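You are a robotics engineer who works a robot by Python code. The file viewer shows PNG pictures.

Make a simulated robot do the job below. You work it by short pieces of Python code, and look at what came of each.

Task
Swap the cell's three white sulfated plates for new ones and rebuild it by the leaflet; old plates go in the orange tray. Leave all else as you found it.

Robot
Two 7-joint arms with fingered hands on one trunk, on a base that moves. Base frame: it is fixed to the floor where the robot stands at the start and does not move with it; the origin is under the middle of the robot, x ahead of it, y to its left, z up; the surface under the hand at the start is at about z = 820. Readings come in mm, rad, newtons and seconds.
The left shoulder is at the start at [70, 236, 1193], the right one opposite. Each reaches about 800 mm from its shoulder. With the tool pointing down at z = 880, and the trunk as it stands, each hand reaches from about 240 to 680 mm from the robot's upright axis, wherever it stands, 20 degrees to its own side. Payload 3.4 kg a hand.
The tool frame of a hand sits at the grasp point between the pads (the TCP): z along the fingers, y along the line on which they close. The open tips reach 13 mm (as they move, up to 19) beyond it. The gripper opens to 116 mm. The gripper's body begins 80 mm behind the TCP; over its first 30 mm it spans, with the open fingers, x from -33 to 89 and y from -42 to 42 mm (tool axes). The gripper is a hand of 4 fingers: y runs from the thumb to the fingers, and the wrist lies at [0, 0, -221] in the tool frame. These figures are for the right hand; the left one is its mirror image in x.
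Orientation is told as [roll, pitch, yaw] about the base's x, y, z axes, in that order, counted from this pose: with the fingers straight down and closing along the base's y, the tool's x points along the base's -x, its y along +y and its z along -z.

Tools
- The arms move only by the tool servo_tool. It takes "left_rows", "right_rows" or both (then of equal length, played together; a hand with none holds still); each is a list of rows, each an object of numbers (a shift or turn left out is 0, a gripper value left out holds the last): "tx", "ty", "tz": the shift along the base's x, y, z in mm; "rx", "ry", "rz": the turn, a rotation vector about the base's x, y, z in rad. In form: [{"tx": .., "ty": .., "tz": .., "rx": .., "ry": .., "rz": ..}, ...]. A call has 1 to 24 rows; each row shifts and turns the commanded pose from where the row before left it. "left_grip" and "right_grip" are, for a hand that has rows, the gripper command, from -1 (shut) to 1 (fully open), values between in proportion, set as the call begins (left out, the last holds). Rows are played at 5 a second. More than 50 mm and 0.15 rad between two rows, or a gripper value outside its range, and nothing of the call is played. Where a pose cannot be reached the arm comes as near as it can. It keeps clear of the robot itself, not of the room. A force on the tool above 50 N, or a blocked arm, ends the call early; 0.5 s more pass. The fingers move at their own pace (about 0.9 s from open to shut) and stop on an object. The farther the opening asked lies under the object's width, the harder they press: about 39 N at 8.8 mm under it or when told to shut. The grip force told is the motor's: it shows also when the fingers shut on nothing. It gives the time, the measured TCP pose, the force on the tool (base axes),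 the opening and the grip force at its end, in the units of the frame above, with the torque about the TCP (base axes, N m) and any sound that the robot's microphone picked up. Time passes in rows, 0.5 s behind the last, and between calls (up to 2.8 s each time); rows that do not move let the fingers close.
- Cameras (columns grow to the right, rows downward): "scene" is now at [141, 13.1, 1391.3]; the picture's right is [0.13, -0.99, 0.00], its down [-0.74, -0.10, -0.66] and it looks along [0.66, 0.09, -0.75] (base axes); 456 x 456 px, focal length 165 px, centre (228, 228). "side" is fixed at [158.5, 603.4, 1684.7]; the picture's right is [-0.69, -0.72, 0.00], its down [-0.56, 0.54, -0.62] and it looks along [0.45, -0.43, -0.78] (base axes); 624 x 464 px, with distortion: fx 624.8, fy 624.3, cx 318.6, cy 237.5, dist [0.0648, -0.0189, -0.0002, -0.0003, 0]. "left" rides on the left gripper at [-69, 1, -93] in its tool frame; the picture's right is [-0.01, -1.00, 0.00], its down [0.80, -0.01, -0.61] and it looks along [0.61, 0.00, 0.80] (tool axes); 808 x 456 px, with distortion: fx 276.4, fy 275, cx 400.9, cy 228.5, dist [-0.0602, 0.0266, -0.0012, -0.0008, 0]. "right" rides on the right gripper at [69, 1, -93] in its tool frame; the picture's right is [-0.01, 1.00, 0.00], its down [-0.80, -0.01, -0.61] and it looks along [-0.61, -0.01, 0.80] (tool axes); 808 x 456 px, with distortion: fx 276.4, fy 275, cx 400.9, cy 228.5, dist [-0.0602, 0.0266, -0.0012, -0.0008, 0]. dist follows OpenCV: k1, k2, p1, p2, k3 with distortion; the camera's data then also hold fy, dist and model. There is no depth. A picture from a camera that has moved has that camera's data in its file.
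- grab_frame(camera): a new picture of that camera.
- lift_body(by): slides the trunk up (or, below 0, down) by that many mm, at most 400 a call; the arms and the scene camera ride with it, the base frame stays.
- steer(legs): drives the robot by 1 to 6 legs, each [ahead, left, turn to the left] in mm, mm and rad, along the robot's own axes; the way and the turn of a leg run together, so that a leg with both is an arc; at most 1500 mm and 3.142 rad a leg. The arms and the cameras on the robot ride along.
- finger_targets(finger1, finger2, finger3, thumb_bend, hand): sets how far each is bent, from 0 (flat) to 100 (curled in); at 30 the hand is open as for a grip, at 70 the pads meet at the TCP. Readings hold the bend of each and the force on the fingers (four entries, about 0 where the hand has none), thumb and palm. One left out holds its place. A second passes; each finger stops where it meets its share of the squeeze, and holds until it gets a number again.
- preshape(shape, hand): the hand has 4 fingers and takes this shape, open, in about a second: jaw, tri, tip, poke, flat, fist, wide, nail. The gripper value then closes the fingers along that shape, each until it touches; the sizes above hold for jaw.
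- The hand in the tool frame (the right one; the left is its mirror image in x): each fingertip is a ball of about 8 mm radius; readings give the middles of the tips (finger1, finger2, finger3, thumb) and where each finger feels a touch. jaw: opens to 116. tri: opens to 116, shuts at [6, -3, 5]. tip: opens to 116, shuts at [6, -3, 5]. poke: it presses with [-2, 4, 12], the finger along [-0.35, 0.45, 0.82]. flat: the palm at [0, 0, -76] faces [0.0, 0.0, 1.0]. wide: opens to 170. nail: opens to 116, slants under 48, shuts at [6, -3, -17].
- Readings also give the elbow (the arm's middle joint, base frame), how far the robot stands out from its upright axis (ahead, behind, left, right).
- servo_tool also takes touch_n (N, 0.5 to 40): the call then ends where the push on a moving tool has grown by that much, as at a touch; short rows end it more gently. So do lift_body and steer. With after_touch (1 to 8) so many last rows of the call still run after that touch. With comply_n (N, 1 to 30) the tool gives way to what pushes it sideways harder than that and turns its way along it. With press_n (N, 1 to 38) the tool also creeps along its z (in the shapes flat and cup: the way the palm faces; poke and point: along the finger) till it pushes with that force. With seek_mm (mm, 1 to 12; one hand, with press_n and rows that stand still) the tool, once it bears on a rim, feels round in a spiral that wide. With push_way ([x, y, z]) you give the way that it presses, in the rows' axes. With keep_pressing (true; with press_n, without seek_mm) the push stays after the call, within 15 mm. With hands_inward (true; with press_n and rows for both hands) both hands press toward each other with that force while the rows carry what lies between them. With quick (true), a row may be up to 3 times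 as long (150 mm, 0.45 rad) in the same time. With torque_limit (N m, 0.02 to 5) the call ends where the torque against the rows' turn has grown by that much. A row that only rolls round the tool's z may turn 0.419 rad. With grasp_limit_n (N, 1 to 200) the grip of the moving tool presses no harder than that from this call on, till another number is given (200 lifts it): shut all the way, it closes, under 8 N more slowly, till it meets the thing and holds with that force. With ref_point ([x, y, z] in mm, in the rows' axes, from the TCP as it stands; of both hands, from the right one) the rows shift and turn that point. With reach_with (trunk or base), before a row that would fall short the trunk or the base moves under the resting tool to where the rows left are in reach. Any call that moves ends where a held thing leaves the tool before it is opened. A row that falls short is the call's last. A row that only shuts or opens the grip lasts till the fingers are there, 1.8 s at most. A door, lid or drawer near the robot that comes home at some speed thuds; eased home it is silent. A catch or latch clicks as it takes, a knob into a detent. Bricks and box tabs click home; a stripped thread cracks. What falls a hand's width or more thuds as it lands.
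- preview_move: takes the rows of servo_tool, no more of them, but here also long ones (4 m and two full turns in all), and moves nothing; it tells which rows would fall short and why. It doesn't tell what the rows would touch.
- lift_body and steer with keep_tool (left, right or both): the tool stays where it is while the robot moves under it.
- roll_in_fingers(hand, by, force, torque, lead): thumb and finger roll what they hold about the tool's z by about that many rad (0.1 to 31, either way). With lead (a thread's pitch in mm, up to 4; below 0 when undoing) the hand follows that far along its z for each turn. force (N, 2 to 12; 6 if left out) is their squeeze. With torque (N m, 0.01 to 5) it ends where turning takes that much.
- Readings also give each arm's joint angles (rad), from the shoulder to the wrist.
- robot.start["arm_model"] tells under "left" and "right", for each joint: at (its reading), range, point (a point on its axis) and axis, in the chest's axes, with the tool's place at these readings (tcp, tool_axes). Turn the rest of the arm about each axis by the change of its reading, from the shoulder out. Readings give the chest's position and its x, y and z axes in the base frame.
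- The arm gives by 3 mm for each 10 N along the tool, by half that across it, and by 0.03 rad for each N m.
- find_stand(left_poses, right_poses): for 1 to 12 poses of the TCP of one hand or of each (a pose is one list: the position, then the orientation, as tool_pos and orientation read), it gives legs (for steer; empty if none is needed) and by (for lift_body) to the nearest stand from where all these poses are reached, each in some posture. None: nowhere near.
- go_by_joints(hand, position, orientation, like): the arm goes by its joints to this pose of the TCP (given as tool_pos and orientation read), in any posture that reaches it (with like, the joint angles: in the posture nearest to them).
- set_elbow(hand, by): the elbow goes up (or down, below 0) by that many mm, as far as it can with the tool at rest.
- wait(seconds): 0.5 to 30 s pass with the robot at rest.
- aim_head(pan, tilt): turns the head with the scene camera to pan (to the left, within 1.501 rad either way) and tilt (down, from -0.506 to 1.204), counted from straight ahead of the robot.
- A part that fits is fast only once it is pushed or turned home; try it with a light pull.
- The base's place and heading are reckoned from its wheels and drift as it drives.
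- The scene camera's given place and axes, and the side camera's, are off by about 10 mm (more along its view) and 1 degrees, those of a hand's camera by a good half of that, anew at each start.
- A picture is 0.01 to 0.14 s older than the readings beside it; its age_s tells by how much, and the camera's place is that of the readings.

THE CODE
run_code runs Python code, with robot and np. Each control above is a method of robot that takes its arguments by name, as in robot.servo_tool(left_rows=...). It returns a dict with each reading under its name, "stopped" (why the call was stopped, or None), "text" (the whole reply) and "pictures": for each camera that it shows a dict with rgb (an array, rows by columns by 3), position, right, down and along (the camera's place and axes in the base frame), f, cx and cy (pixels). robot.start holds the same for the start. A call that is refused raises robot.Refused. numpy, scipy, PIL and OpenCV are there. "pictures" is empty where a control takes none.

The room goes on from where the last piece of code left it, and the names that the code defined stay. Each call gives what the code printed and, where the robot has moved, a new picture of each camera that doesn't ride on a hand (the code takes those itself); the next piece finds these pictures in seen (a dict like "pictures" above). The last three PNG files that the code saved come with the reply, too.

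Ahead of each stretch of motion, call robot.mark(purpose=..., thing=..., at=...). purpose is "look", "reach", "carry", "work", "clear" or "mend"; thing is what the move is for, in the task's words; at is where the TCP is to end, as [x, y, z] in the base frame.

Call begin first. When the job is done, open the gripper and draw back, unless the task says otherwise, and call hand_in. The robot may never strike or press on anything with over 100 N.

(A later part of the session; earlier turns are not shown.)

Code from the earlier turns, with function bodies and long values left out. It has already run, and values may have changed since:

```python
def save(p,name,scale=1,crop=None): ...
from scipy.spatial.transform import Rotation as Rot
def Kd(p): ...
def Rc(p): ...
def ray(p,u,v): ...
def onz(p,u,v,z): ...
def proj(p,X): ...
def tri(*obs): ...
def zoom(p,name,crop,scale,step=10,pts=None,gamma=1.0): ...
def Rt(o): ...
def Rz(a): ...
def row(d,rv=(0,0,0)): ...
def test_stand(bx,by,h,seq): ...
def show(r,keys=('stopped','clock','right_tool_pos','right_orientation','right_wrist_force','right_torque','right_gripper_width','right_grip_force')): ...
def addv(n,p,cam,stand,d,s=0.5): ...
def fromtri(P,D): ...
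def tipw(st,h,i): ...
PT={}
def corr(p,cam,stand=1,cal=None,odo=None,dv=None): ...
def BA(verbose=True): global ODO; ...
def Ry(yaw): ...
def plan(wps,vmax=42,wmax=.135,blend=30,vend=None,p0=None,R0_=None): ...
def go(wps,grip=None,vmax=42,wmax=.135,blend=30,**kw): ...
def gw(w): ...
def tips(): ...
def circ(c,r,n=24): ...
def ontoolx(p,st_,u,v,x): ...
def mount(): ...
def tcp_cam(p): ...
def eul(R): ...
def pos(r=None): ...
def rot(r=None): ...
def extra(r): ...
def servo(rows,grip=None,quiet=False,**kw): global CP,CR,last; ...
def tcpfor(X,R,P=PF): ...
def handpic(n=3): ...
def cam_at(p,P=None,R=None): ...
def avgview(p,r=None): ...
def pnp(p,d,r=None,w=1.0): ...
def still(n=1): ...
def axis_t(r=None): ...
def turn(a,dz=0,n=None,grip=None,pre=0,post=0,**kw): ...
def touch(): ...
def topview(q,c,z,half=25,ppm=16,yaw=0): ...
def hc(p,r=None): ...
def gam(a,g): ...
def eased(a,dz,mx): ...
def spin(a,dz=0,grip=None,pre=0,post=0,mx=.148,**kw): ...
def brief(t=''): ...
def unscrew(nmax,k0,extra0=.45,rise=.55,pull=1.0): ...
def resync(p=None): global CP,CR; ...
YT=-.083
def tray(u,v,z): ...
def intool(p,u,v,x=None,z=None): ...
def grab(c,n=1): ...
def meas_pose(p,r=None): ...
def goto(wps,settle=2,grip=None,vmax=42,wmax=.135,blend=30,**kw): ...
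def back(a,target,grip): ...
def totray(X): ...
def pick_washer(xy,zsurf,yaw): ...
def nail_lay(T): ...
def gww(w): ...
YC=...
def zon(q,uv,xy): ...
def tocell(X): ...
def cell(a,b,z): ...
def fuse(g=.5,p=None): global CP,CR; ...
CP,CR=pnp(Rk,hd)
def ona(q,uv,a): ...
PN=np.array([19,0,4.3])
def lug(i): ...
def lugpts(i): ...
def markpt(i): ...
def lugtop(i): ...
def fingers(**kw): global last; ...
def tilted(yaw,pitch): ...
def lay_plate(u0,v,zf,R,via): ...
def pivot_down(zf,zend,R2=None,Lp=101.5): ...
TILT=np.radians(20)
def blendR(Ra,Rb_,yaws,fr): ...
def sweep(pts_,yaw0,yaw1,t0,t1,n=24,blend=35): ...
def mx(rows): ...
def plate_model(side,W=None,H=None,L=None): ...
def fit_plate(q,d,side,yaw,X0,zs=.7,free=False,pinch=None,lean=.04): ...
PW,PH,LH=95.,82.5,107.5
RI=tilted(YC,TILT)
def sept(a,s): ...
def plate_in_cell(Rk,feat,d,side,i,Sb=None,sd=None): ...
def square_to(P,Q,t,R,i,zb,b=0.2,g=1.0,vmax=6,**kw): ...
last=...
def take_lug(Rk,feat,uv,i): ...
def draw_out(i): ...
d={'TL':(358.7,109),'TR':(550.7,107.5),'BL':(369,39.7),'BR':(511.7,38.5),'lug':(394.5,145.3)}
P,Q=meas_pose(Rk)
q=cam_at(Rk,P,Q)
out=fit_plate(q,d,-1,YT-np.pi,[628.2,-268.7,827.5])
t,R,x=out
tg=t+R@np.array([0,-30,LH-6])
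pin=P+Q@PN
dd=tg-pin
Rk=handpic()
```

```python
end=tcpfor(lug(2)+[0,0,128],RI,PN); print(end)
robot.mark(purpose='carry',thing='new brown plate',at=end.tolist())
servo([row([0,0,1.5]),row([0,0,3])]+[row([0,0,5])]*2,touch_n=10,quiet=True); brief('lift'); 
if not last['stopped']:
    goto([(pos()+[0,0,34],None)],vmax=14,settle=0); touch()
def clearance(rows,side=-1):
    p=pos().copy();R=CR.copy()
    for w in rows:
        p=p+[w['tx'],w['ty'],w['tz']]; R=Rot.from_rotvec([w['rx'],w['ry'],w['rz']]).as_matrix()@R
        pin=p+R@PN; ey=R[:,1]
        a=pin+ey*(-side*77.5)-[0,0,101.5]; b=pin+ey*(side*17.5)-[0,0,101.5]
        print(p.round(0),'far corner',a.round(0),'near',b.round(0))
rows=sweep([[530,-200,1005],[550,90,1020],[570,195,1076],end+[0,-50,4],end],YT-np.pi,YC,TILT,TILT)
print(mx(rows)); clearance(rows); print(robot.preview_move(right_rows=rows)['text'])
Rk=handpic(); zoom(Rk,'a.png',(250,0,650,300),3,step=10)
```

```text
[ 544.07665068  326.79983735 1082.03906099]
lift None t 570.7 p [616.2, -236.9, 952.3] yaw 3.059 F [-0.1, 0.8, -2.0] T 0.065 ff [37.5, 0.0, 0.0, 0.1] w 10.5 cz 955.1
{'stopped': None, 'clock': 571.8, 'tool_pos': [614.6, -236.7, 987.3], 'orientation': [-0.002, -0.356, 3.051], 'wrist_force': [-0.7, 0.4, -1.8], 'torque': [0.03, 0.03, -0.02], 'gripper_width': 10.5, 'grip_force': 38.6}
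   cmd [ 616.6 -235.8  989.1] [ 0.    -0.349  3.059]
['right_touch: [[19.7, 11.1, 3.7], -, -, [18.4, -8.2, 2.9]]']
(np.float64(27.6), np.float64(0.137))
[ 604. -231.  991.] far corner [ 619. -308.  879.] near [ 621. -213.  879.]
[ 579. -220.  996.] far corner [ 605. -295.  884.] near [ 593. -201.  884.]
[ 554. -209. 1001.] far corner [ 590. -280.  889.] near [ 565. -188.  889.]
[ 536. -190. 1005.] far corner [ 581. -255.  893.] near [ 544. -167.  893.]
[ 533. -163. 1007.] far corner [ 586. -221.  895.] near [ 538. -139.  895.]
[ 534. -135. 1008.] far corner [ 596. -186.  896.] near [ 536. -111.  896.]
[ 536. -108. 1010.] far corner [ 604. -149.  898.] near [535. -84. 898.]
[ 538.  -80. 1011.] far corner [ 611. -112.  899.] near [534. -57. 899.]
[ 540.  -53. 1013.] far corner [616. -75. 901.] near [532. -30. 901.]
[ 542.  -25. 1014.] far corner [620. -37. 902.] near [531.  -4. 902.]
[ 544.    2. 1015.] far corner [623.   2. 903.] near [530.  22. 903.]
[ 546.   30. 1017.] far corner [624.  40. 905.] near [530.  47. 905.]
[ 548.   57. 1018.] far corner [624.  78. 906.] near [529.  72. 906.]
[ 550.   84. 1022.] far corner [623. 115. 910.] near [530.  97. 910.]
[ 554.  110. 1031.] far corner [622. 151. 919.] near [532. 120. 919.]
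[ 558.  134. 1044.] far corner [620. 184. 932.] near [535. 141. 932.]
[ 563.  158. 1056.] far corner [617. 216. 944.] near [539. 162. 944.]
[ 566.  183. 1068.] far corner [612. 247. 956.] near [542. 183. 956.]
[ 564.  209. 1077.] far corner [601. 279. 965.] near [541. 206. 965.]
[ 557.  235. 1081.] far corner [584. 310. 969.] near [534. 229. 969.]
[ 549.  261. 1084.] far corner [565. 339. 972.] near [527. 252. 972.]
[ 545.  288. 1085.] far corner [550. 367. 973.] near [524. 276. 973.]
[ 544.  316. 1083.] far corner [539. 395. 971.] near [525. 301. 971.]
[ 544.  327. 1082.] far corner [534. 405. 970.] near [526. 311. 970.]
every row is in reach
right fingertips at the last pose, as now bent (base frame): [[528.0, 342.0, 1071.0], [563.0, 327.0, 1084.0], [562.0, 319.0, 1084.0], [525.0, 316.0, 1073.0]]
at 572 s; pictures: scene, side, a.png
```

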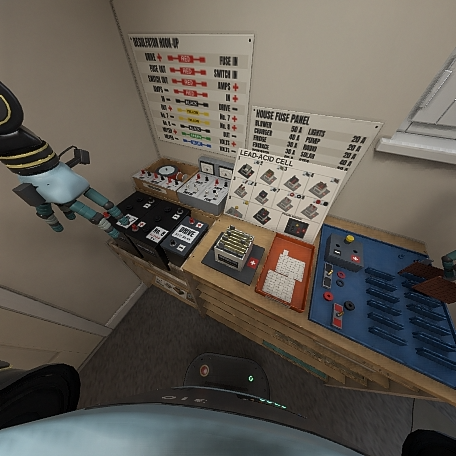

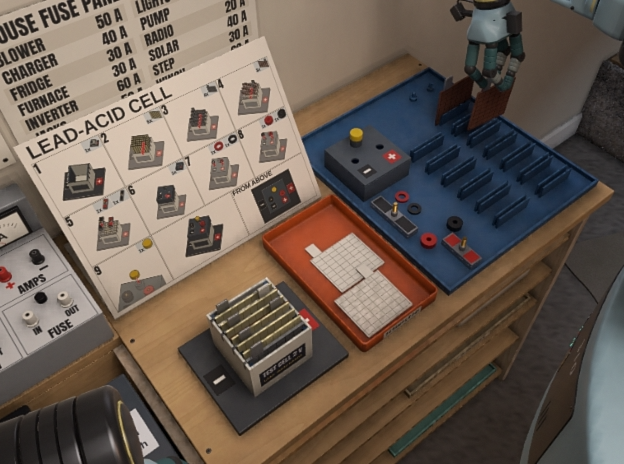

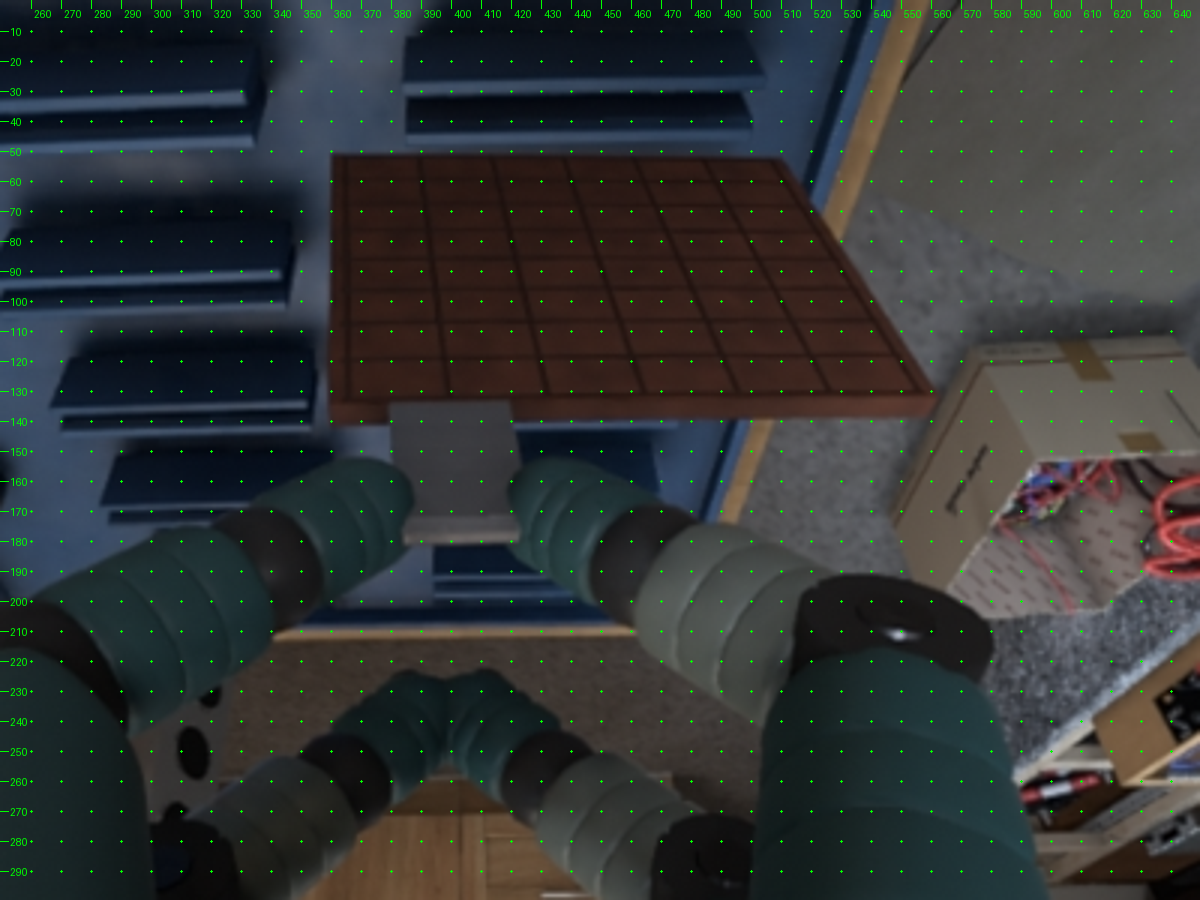

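```python
d={'TL':(359.5,132.7),'TR':(560.7,130.5),'BL':(360,51.5),'BR':(510,52.7),'lug':(403,177.7)}
P,Q=meas_pose(Rk); q=cam_at(Rk,P,Q); pin=P+Q@PN
t,R,x=fit_plate(q,d,-1,YT-np.pi,pin+[0,-30,-101],zs=5,pinch=(pin,6.8),lean=.1)
roll=x[3]; print('roll',roll)
def addturn(rows,rv):
    n=len(rows); out=[]; R=CR.copy(); Rp=CR.copy()
    for k,w in enumerate(rows):
        R=Rot.from_rotvec([w['rx'],w['ry'],w['rz']]).as_matrix()@R
        Rn=R@Rot.from_rotvec(np.array(rv)*(k+1)/n).as_matrix()
        out.append(row([w['tx'],w['ty'],w['tz']],Rot.from_matrix(Rn@Rp.T).as_rotvec())); Rp=Rn
    return out,Rp
rvt=RI.T@(Rz(YC)@np.array([-roll*.9,0,0]))
rows=sweep([[530,-200,1005],[550,90,1020],[570,195,1076],end+[0,-50,4],end],YT-np.pi,YC,TILT,TILT)
rows,Re=addturn(rows,rvt); print(eul(Re),mx(rows)); pv=robot.preview_move(right_rows=rows)['text']; print(pv)
if 'every row is in reach' in pv and abs(roll)<.07:
    servo(rows,quiet=True); brief('over'); servo(still(7),quiet=True); brief('settled'); touch()
    Rk=handpic(); Sb=grab('side',3)
    P,Q=meas_pose(Rk); q=cam_at(Rk,P,Q)
    names=[markpt(i) for i in range(1,8)]+[lugtop(i) for i in (1,3,4,5,6,7)]+['baseBL','base+','base-','cFR','cFL','screwB']
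    X=np.array([PT[k] if isinstance(k,str) else k for k in names]); uv=proj(q,X)
    for k,u in zip(names,uv): print(k if isinstance(k,str) else tocell(k).round(1),u.round(1))
    zoom(Rk,'a.png',(270,0,600,230),4,step=10,pts=uv,gamma=.7)
```

```text
fit [ 626.794 -261.943  872.908   -0.072   -0.031   -0.043] res [-0.2  1.4  0.4  0.7  1.  -0.3 -1.1 -0.6 -0.1 -1.1]
roll -0.07167688707593409
[ 0.06863665 -0.3483089  -0.10742382] (np.float64(27.6), np.float64(0.137))
every row is in reach
right fingertips at the last pose, as now bent (base frame): [[528.0, 343.0, 1072.0], [563.0, 327.0, 1084.0], [562.0, 319.0, 1084.0], [525.0, 316.0, 1072.0]]
at 572 s; pictures: scene, side
```

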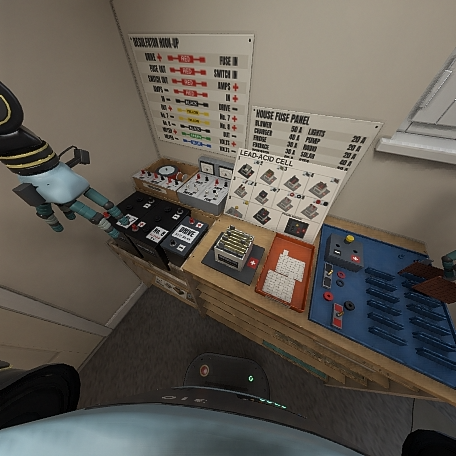

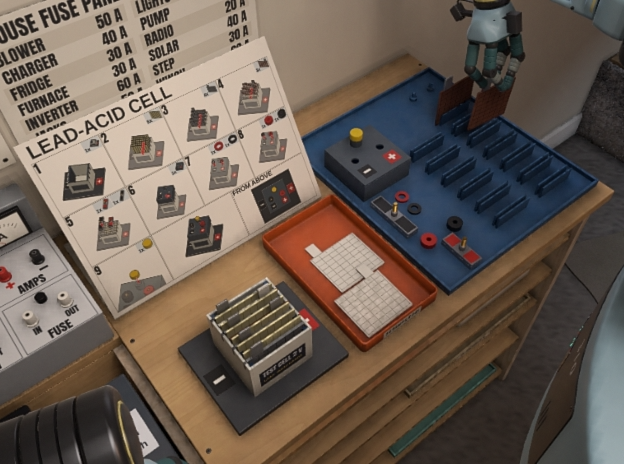

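```python
servo(rows,quiet=True); brief('over'); servo(still(7),quiet=True); brief('settled'); touch()
Rk=handpic(); Sb=grab('side',3)
P,Q=meas_pose(Rk); q=cam_at(Rk,P,Q)
names=[markpt(i) for i in range(1,8)]+[lugtop(i) for i in (1,3,4,5,6,7)]+['baseBL','base+','base-','cFR','cFL','screwB']
X=np.array([PT[k] if isinstance(k,str) else k for k in names]); uv=proj(q,X)
for k,u in zip(names,uv): print(k if isinstance(k,str) else tocell(k).round(1),u.round(1))
zoom(Rk,'a.png',(270,0,600,230),4,step=10,pts=uv,gamma=.7)
zoom(Sb,'b.png',(160,160,360,420),4,step=10,gamma=.8)
```

```text
over None t 577.8 p [542.8, 324.1, 1081.7] yaw -0.111 F [-0.4, -0.5, -2.1] T 0.0 ff [36.3, 0.0, 0.0, 0.0] w 10.4 cz 1082.0
settled None t 579.3 p [542.7, 324.2, 1081.7] yaw -0.111 F [-0.2, -0.1, -2.0] T -0.028 ff [35.8, 0.0, 0.0, 0.1] w 10.5 cz 1082.0
['right_touch: [[19.7, 9.2, 4.3], -, -, [18.8, -7.6, 3.0]]']
[-41.4  50.2 922.2] [503.9  -3.6]
[-27.6 -50.2 922.2] [361.5  24.1]
[-13.8  50.2 922.2] [493.4  40.1]
[  0.  -50.2 922.2] [365.8  63. ]
[ 13.8  50.2 922.2] [485.   75.1]
[ 27.6 -50.2 922.2] [369.4  94.8]
[ 41.4  50.2 922.2] [478.  104.1]
[-41.4  30.  949. ] [484.3  12.7]
[-13.8  30.  949. ] [475.3  57.7]
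[ -0. -30. 949.] [392.6  79.6]
[ 13.8  30.  949. ] [468.1  93.5]
[ 27.6 -30.  949. ] [393.7 111.8]
[ 41.4  30.  949. ] [462.2 122.7]
baseBL [492.3  92.7]
base+ [338.5  21.3]
base- [493.9  15.5]
cFR [353.2 -23. ]
cFL [512.5 -28.3]
screwB [510.3 126.5]
at 579 s; pictures: scene, side, a.png, b.png
```

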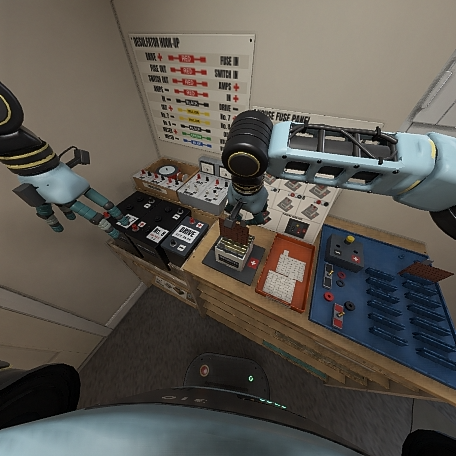

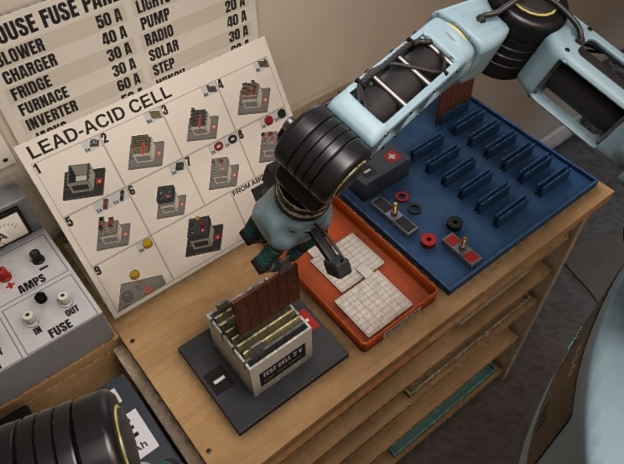

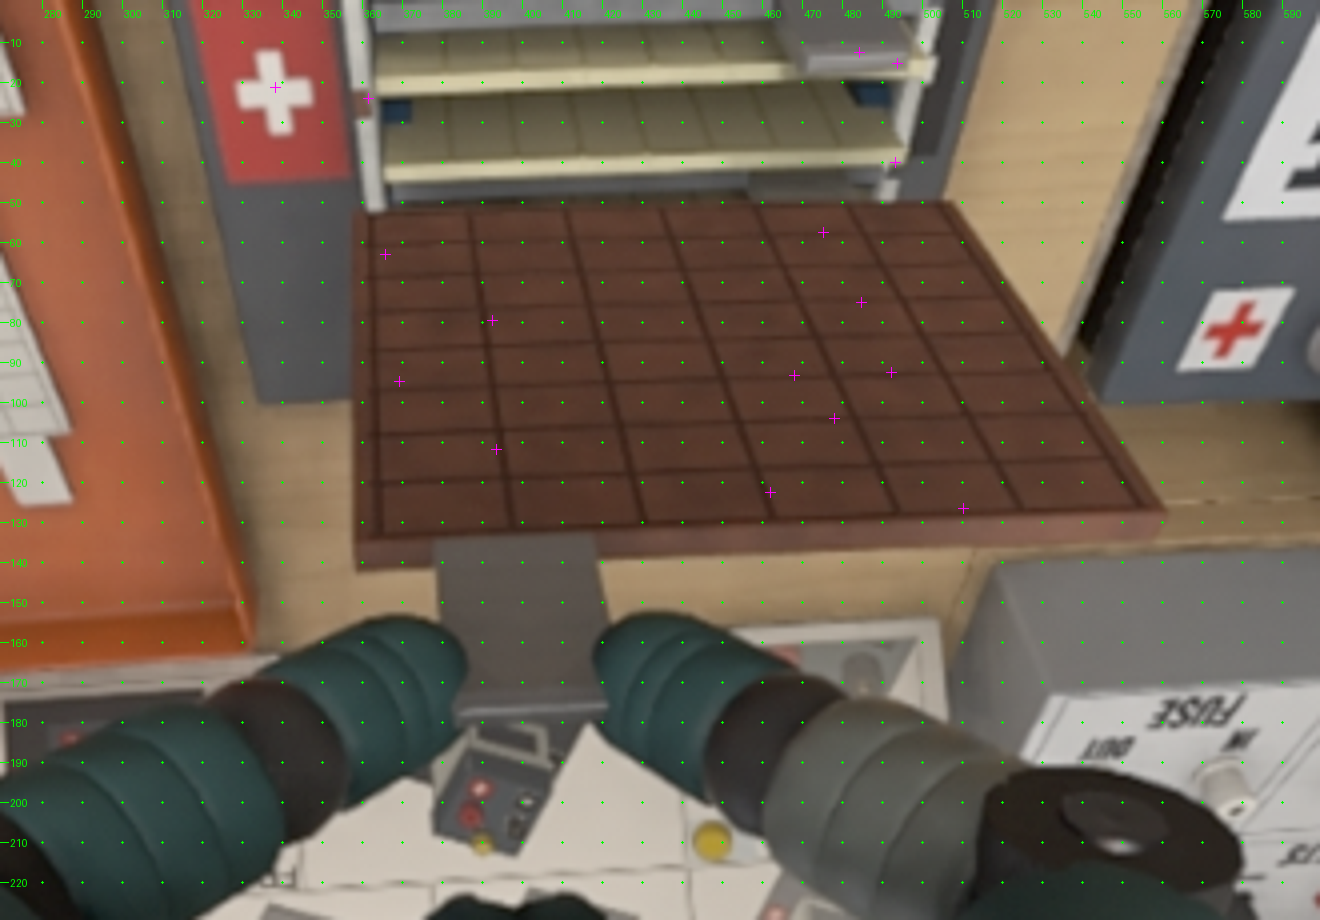

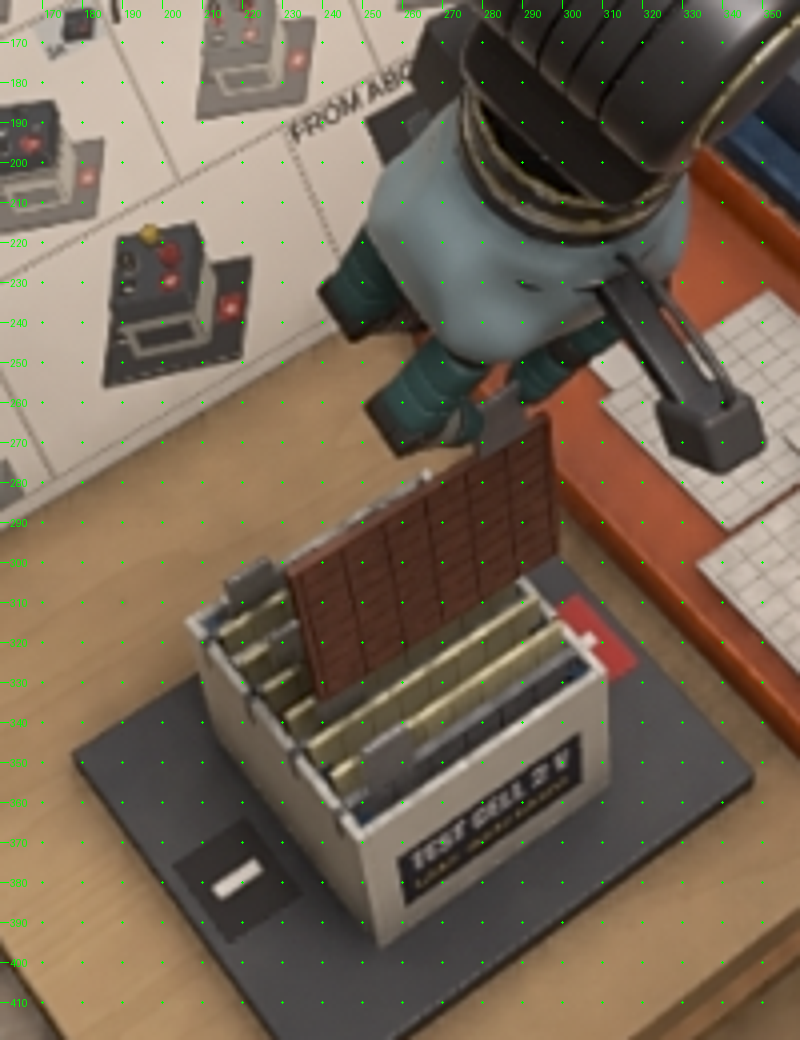

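```python
feat={'base+':(338,22.5),markpt(2):(360.3,25.5),lugtop(1):(483.3,15.2),sept(-34.5,-1):(364,20.5),sept(-34.5,1):(503.2,16.5),sept(-20.7,-1):(365.8,43),sept(-20.7,1):(495.3,37.8),markpt(3):(491.5,42.5)}
d={'TL':(358.5,134.8),'TR':(560.8,127),'BL':(358,52.5),'BR':(507.3,50),'lug':(402.5,175.5)}
sd={'TL':(296.5,263),'TR':(231,303.3),'BL':(298.7,297.3),'BR':(239.5,334.3)}
P,Q,t,R=plate_in_cell(Rk,feat,d,-1,2,Sb,sd)
q=cam_at(Rk,P,Q)
for k,uv in feat.items(): print((proj(q,PT[k] if isinstance(k,str) else np.array(k))[0]-uv).round(1))
```

```text
pnp shift [-0.548   0.448  -0.6566  0.0002  0.0003  0.0012] res 2.1
fit [531.168 354.842 967.267  -0.022  -0.031  -0.022] res [-0.1 -0.1 -0.1  0.1  0.8  0.1 -0.6 -0.4  0.   0.4]
bottom mid (cell) [-26.4  -3.1 967.3] slot a -27.6 roll,lean,yaw [-0.022 -0.031 -0.022] lug [ -30.4  -30.7 1075.3] pinch [ -28.4  -31.6 1069.9]
side res {'TL': [0.4, 1.2], 'TR': [1.4, 0.8], 'BL': [0.1, 0.6], 'BR': [0.1, 1.7]}
[ 0.1 -0.1]
[ 0.7 -0.1]
[ 0.4 -0.8]
[-0.5  0.6]
[-2.1  0.3]
[-0.1  0. ]
[0.4 0.9]
[ 1.3 -1. ]
at 579 s; pictures: none, as the robot has not moved
```

```python
robot.mark(purpose='carry',thing='new brown plate',at=tcpfor(lug(2),RI,PN).tolist())
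square_to(P,Q,t,R,2,939,settle=7,vmax=5,quiet=True); brief('sq')
def look_cell(crop=(290,0,590,200)):
    global Rk,Sb
    Rk=handpic(); Sb=grab('side',3)
    P,Q=meas_pose(Rk); q=cam_at(Rk,P,Q)
    names=[markpt(i) for i in range(1,8)]+[lugtop(i) for i in range(1,8)]+['baseBL','base+','base-','cFR','cFL','screwB']
    X=np.array([PT[k] if isinstance(k,str) else k for k in names]); uv=proj(q,X)
    print([(k if isinstance(k,str) else tocell(k).round(0).tolist(),u.round(1).tolist()) for k,u in zip(names,uv)])
    zoom(Rk,'a.png',crop,4,step=10,pts=uv,gamma=.7)
    zoom(Sb,'b.png',(180,240,340,400),5,step=10,gamma=.8)
look_cell()
```

```text
shift [  3.1   1.  -29.4] turn [0.025 0.029 0.023]
sq None t 582.4 p [547.2, 325.5, 1052.2] yaw -0.09 F [-0.2, -0.5, -1.4] T 0.01 ff [36.7, 0.0, 0.1, 0.0] w 10.5 cz 1052.6
[([-41.0, 50.0, 922.0], [508.9, 17.4]), ([-28.0, -50.0, 922.0], [355.2, 43.1]), ([-14.0, 50.0, 922.0], [496.5, 62.0]), ([0.0, -50.0, 922.0], [359.5, 83.8]), ([14.0, 50.0, 922.0], [486.7, 97.6]), ([28.0, -50.0, 922.0], [363.0, 116.7]), ([41.0, 50.0, 922.0], [478.5, 126.8]), ([-41.0, 30.0, 949.0], [490.0, 34.5]), ([-28.0, -30.0, 949.0], [388.0, 60.9]), ([-14.0, 30.0, 949.0], [478.8, 81.1]), ([-0.0, -30.0, 949.0], [388.9, 102.7]), ([14.0, 30.0, 949.0], [470.0, 117.7]), ([28.0, -30.0, 949.0], [389.6, 136.0]), ([41.0, 30.0, 949.0], [462.8, 147.3]), ('baseBL', [490.1, 112.2]), ('base+', [330.0, 38.0]), ('base-', [493.0, 35.1]), ('cFR', [346.5, -6.6]), ('cFL', [518.6, -7.7]), ('screwB', [507.4, 145.6])]
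at 582 s; pictures: scene, side, a.png, b.png
```

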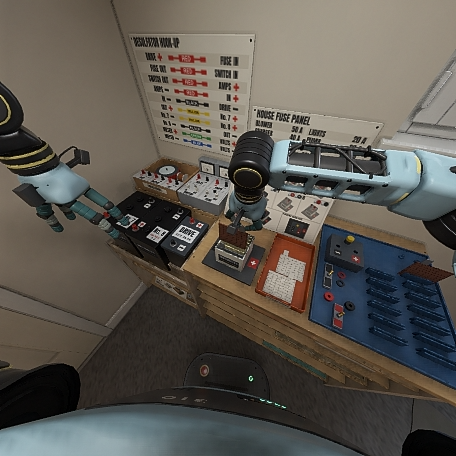

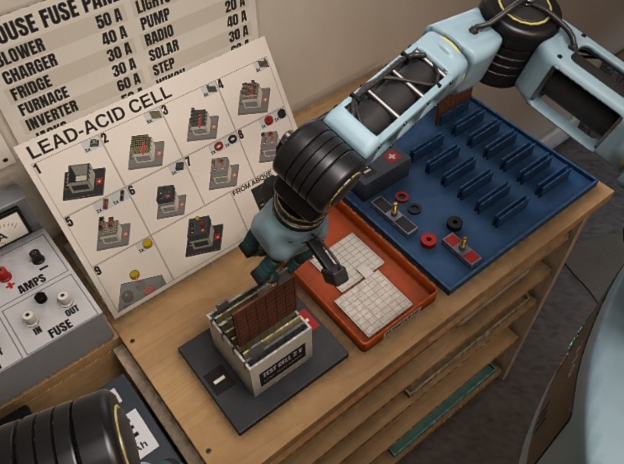

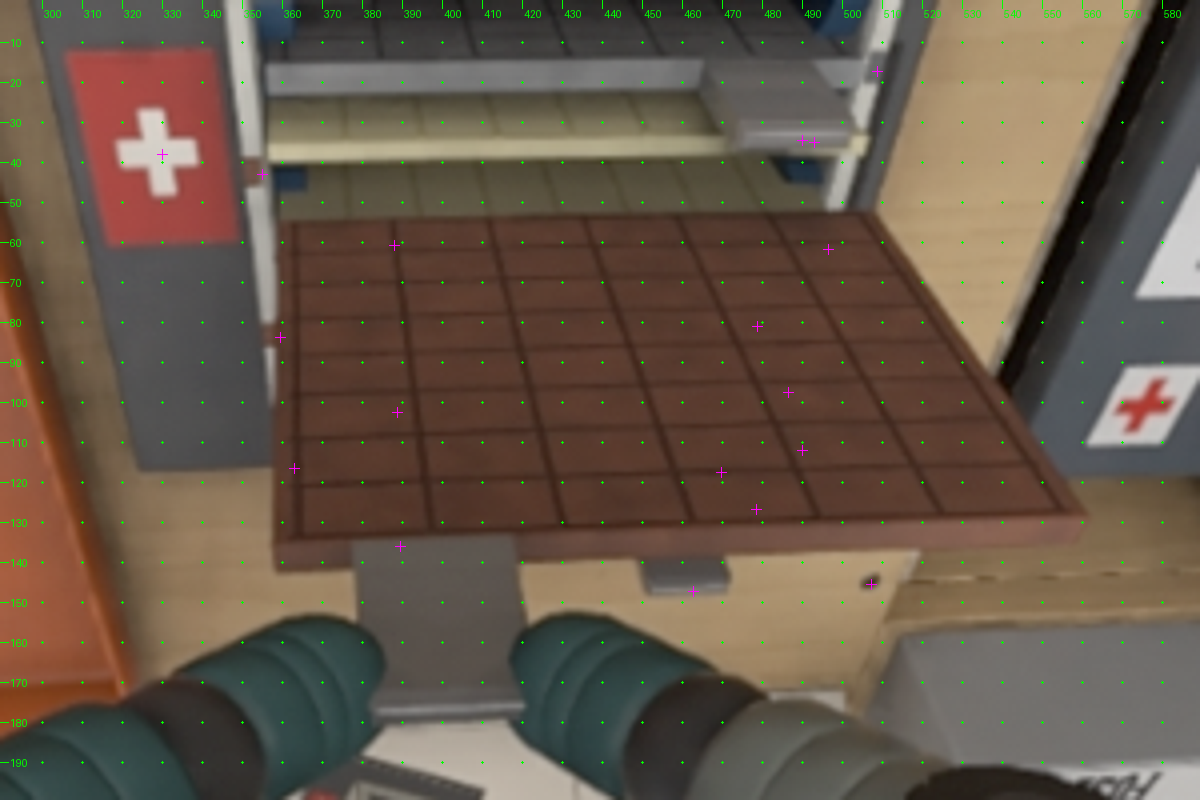

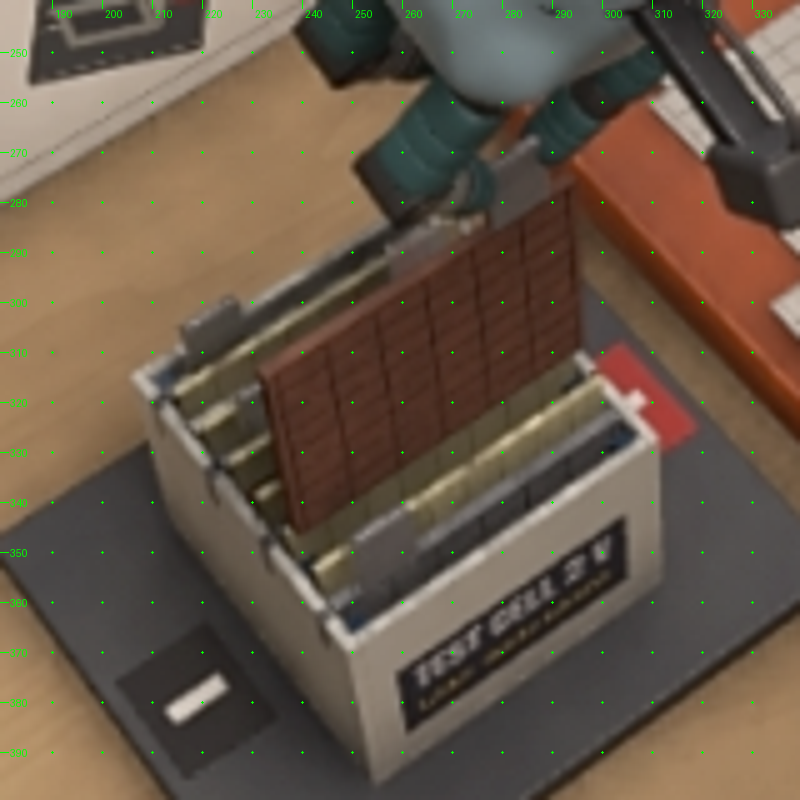

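```python
feat={'base+':(328.8,37.5),markpt(2):(353,42.3),markpt(1):(508,15.8),lugtop(1):(488.3,34),lugtop(7):(461.5,146.5),'screwB':(507,145),sept(-34.5,-1):(356.3,37.3),sept(-34.5,1):(506,35.5)}
d={'TL':(357.8,134.8),'TR':(561,127.8),'BL':(358.8,55),'BR':(508,52.3),'lug':(401.5,175.5)}
sd={'TL':(294,276.3),'TR':(233,314.3),'BL':(295.7,309),'BR':(239,345.7)}
P,Q,t,R=plate_in_cell(Rk,feat,d,-1,2,Sb,sd)
q=cam_at(Rk,P,Q)
for k,uv in feat.items(): print((proj(q,PT[k] if isinstance(k,str) else np.array(k))[0]-uv).round(1))
for uv in [(356.3,37.3),(506,35.5)]: print(tocell(onz(q,*uv,934)).round(1))
m=plate_model(-1)
for k in ('BL','BR'): print(tocell(t+R@m[k]).round(1))
```

```text
pnp shift [ 0.6549  0.9622  0.02    0.0002 -0.0006 -0.0005] res 0.7
fit [533.202 359.23  939.702   0.007  -0.015   0.006] res [ 0.   0.2 -0.   0.1  1.  -0.1 -0.8 -0.3 -0.1  0.3]
bottom mid (cell) [-24.8   1.4 939.7] slot a -27.6 roll,lean,yaw [ 0.007 -0.015  0.006] lug [ -26.2  -29.3 1047. ] pinch [ -24.1  -29.5 1041.3]
side res {'TL': [0.3, -0.3], 'TR': [-0.4, 1.3], 'BL': [-0.2, 0.5], 'BR': [-0.3, 1.8]}
[-0.1 -0.2]
[ 0.5 -0.2]
[-0.3  0.4]
[ 0.3 -0.7]
[0.2 0.1]
[-0.1  0.1]
[-0.1  0.4]
[-0.2  0.3]
[-34.7 -47.4 934. ]
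[-34.7  47.6 934. ]
[-26.7 -46.1 939.4]
[-27.3  48.9 940. ]
at 582 s; pictures: none, as the robot has not moved
```

```python
square_to(P,Q,t,R,2,937,g=.7,settle=2,vmax=2,quiet=True); brief('sq')
robot.mark(purpose='work',thing='new brown plate',at=tcpfor(lug(2),RI,PN).tolist())
servo([row([0,0,-3])]*15,touch_n=2.5,quiet=True); brief('in 45')
look_cell((270,0,610,230))
```

```text
shift [-1.8 -0.6 -2.7] turn [-0.004  0.011 -0.004]
sq None t 583.7 p [546.1, 326.3, 1047.7] yaw -0.098 F [-0.2, -0.1, -1.9] T 0.022 ff [36.6, 0.0, 0.0, 0.0] w 10.5 cz 1049.8
["stopped in row 15 (right hand): the force on the tool changed by as much as was asked; the commanded pose now lies on the row's line, as far along as the tool got"]
in 45 stopped in row 15 (right hand): the force on the tool changed by as much as was asked; the commanded pose now lies on the row's line, as far along as the tool got t 587.5 p [547.5, 326.3, 1005.9] yaw -0.095 F [9.0, 0.6, 1.2] T -0.065 ff [0.1, 0.1, 0.0, 0.0] w 6.7 cz 1005.9
[([-41.0, 50.0, 922.0], [533.3, 46.4]), ([-28.0, -50.0, 922.0], [352.4, 76.4]), ([-14.0, 50.0, 922.0], [516.2, 94.4]), ([0.0, -50.0, 922.0], [357.9, 119.6]), ([14.0, 50.0, 922.0], [503.0, 131.6]), ([28.0, -50.0, 922.0], [362.3, 153.4]), ([41.0, 50.0, 922.0], [492.3, 161.4]), ([-41.0, 30.0, 949.0], [514.1, 70.2]), ([-28.0, -30.0, 949.0], [391.4, 100.4]), ([-14.0, 30.0, 949.0], [497.9, 120.1]), ([-0.0, -30.0, 949.0], [392.2, 144.4]), ([14.0, 30.0, 949.0], [485.5, 157.9]), ([28.0, -30.0, 949.0], [392.8, 178.1]), ([41.0, 30.0, 949.0], [475.8, 187.4]), ('baseBL', [500.8, 136.0]), ('base+', [325.3, 61.6]), ('base-', [506.5, 56.5]), ('cFR', [341.5, 22.0]), ('cFL', [546.3, 18.7]), ('screwB', [517.7, 168.1])]
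at 588 s; pictures: scene, side, a.png, b.png
```

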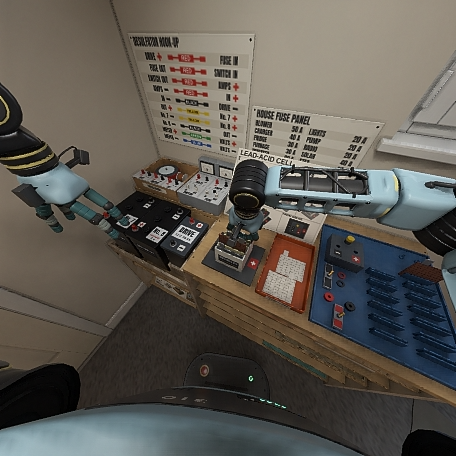

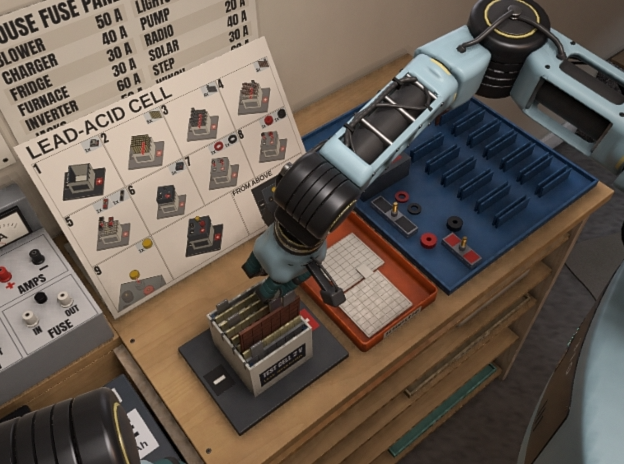

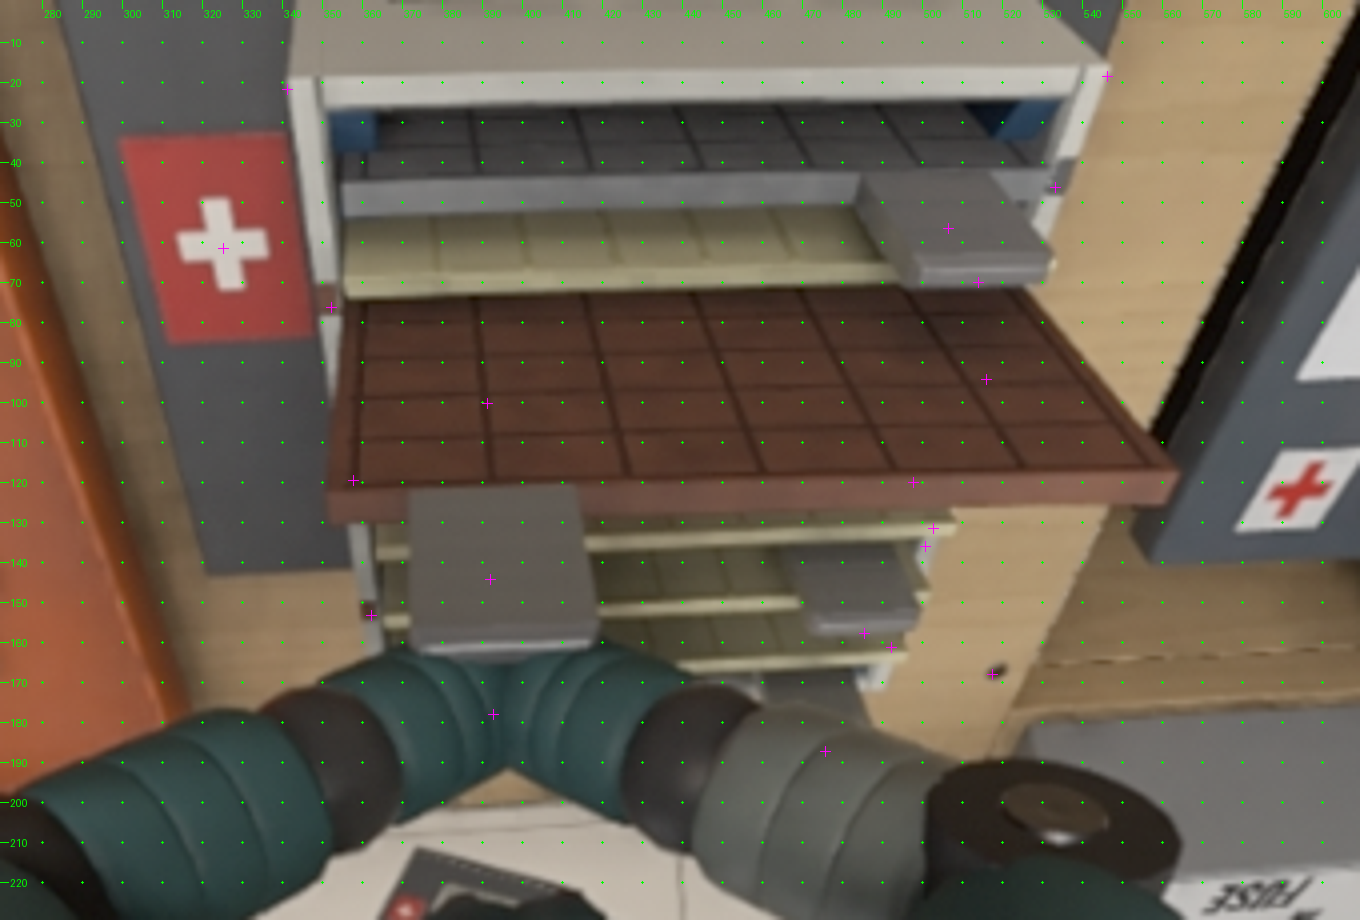

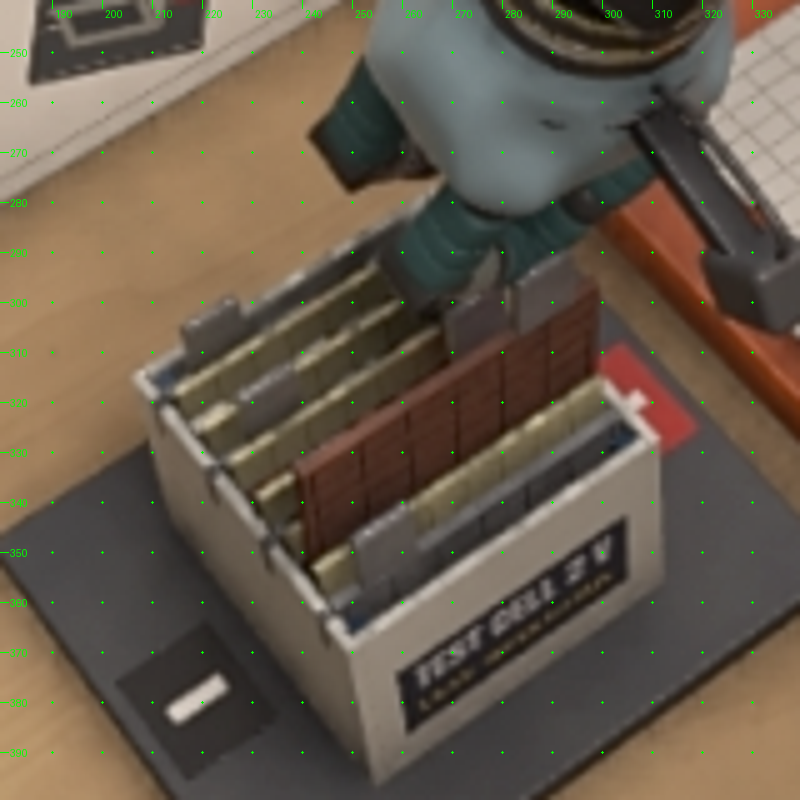

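```python
def ona(q,u,v,a):
    o,r=ray(q,u,v); n=Rz(YC)@np.array([1,0,0.]); s=((cell(a,0,0)-o)@n)/(r@n); return tocell(o+s*r)
q582=q
for uv in [(365.7,47),(365.7,41),(357.5,47),(484,38.5),(486,44.7),(495,44.7)]: print(uv,ona(q582,*uv,-21.9).round(1), ona(q582,*uv,-24.5).round(1))
feat={'base+':(325.3,60.7),markpt(2):(351.2,74),markpt(1):(534.5,43),lugtop(1):(514.5,68),lugtop(5):(485.3,156),'screwB':(518.3,167),'cFL':(547,16),'cFR':(341.3,18.5),markpt(6):(361.5,152)}
P2,Q2=pnp(Rk,feat); q2=cam_at(Rk,P2,Q2)
d={'TL':(351,122.3),'TR':(564,116.7),'lug':(395.5,159)}
t2,R2,x2=fit_plate(q2,d,-1,YC,np.array(cell(-27,0,895)),zs=20,lean=.1)
m=plate_model(-1)
for k in m: print(k,tocell(t2+R2@m[k]).round(1))
qs=corr(Sb,'side',None)
for k,uv in {'TL':(299,297.5),'TR':(240.3,333.5),'lug':(288,293.3)}.items(): print(k,proj(qs,t2+R2@m[k])[0].round(1),uv)
print('pinch',tocell(P2+Q2@PN).round(1)); tips(); touch(); print(last['text'])
print([ona(q2,*uv,-44.4).round(1) for uv in [(363,36.5),(352,36.5),(517.5,34),(510,25)]])
zoom(Rk,'a.png',(330,0,410,90),10,step=10,gamma=.55)
zoom(Rk,'b.png',(480,0,570,90),10,step=10,gamma=.55)
```

```text
(365.7, 47) [-21.9 -42.6 915.9] [-24.5 -42.4 922.4]
(365.7, 41) [-21.9 -42.5 906. ] [-24.5 -42.3 912.8]
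(357.5, 47) [-21.9 -48.2 915.5] [-24.5 -47.9 922.1]
(484, 38.5) [-21.9  44.3 904.6] [-24.5  41.8 911.5]
(486, 44.7) [-21.9  42.9 915.2] [-24.5  40.4 921.8]
(495, 44.7) [-21.9  49.6 915.3] [-24.5  46.9 921.9]
pnp shift [ 1.2225  0.0627  0.1636 -0.0006 -0.0002 -0.0005] res 0.8
fit [535.682 356.413 896.255   0.004  -0.111  -0.007] res [-0.6  0.  -0.2 -0.1  0.6  0.1]
TL [-33.7 -49.  977.8]
TR [-33.1  46.  978.2]
BL [-24.6 -48.7 895.8]
BR [-24.   46.3 896.2]
lug [ -34.2  -31.6 1003. ]
TL [299.4 296.6] (299, 297.5)
TR [240. 335.] (240.3, 333.5)
lug [288.4 293.3] (288, 293.3)
pinch [-22.2 -29.7 996.1]
tips [[18.9, 2.7, -1.6], [-18.3, 3.1, 3.8], [-19.2, -5.1, 4.5], [18.3, -6.3, -0.6]] bend [73.0, 72.0, 71.0, 68.0] ff [0.1, 0.1, 0.0, 0.0, 0.0, 0.0]
[]
clock: 587.5
left_tool_pos: [344.5, 622.5, 1121.3]
left_orientation: [-0.001, 0.002, 0.254]
left_wrist_force: [-0.4, -0.2, 0.3]
left_torque: [0.01, 0.06, 0.0]
left_gripper_width: 116.1
left_grip_force: 0.0
left_shape: jaw
left_bend: [30.0, 30.0, 30.0, 30.0]
left_finger forces: [0.0, 0.1, 0.0, 0.0, 0.1, 0.0]
left_fingertips: [[-19.2, 65.8, 4.8], [19.1, 66.3, 5.2], [19.5, -66.2, 4.8], [-19.1, -66.5, 5.0]]
left_joint angles: [0.096, 1.948, 0.26, 2.135, 2.08, -1.653, 2.187]
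left_elbow: [47.8, 706.8, 1305.8]
right_tool_pos: [547.5, 326.3, 1005.9]
right_orientation: [0.089, -0.311, -0.095]
right_wrist_force: [9.0, 0.6, 1.2]
right_torque: [-0.02, -0.03, -0.04]
right_gripper_width: 6.7
right_grip_force: 38.9
right_shape: wide
right_bend: [73.0, 72.0, 71.0, 68.0]
right_finger forces: [0.1, 0.1, 0.0, 0.0, 0.0, 0.0]
right_fingertips: [[18.9, 2.7, -1.6], [-18.3, 3.1, 3.8], [-19.2, -5.1, 4.5], [18.3, -6.3, -0.6]]
right_joint angles: [1.754, 0.326, -1.684, 1.787, 1.401, -1.468, 0.241]
right_elbow: [483.5, 7.3, 1240.2]
right joints allow a turn about the tool's z of: [2.793, -3.142]
trunk travel left (down, up): [-702.0, 238.0]
robot x, y, heading: [85.8, 208.6, 0.255]
stands out: [507.0, 263.0, 564.0, 351.0]
chest position: [92.6, 213.0, 1195.0]
chest axes: [[0.9679, 0.2512, -0.0044], [-0.2513, 0.9679, -0.0006], [0.0041, 0.0017, 1.0]]
head pan, tilt: [0.131, 0.846]
stopped in row 15 (right hand): the force on the tool changed by as much as was asked; the commanded pose now lies on the row's line, as far along as the tool got
[array([-44.4, -42.3, 917. ]), array([-44.4, -48.1, 916.6]), array([-44.4,  41.6, 917.1]), array([-44.4,  41.7, 904.1])]
at 588 s; pictures: a.png, b.png
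```

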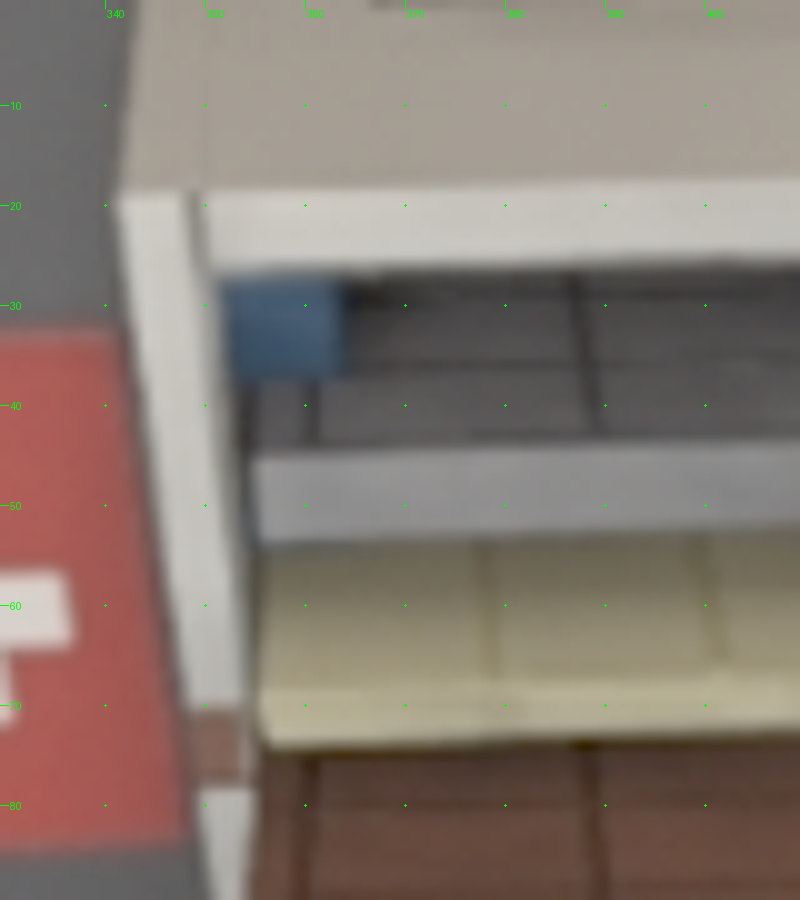

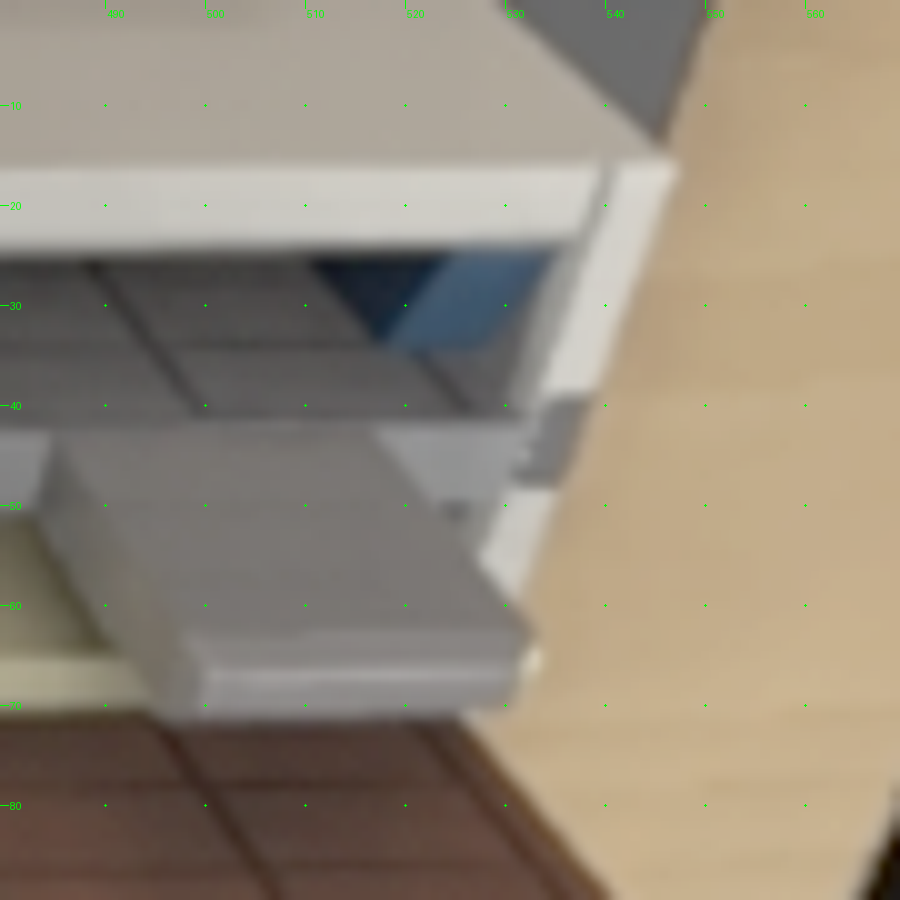

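```python
last=robot.wait(seconds=0.5); brief('rest'); touch(); tips(); print(last['right_torque'])
Rk2=handpic(); print(np.abs(Rk2['rgb'].astype(float)-Rk['rgb'])[60:170,340:570].mean())
zoom(Rk2,'a.png',(330,100,470,230),8,step=10,gamma=.6)
```

```text
rest None t 588.0 p [548.0, 324.8, 1008.0] yaw -0.095 F [9.0, -0.8, 5.3] T 0.003 ff [9.7, 0.1, 0.1, 0.1] w 1.2 cz 1005.9
['right_touch: [[24.1, 6.7, 0.9], -, -, [23.5, -8.3, 1.2]]']
tips [[19.6, 5.8, 3.2], [-18.8, 7.3, 5.3], [-19.4, -6.8, 5.0], [18.0, -8.6, 3.7]] bend [71.0, 71.0, 70.0, 68.0] ff [9.7, 0.1, 0.1, 0.1, 1.6, 0.0]
[0.02, 0.04, 0.0]
4.934769433465085
at 588 s; pictures: scene, side, a.png
```

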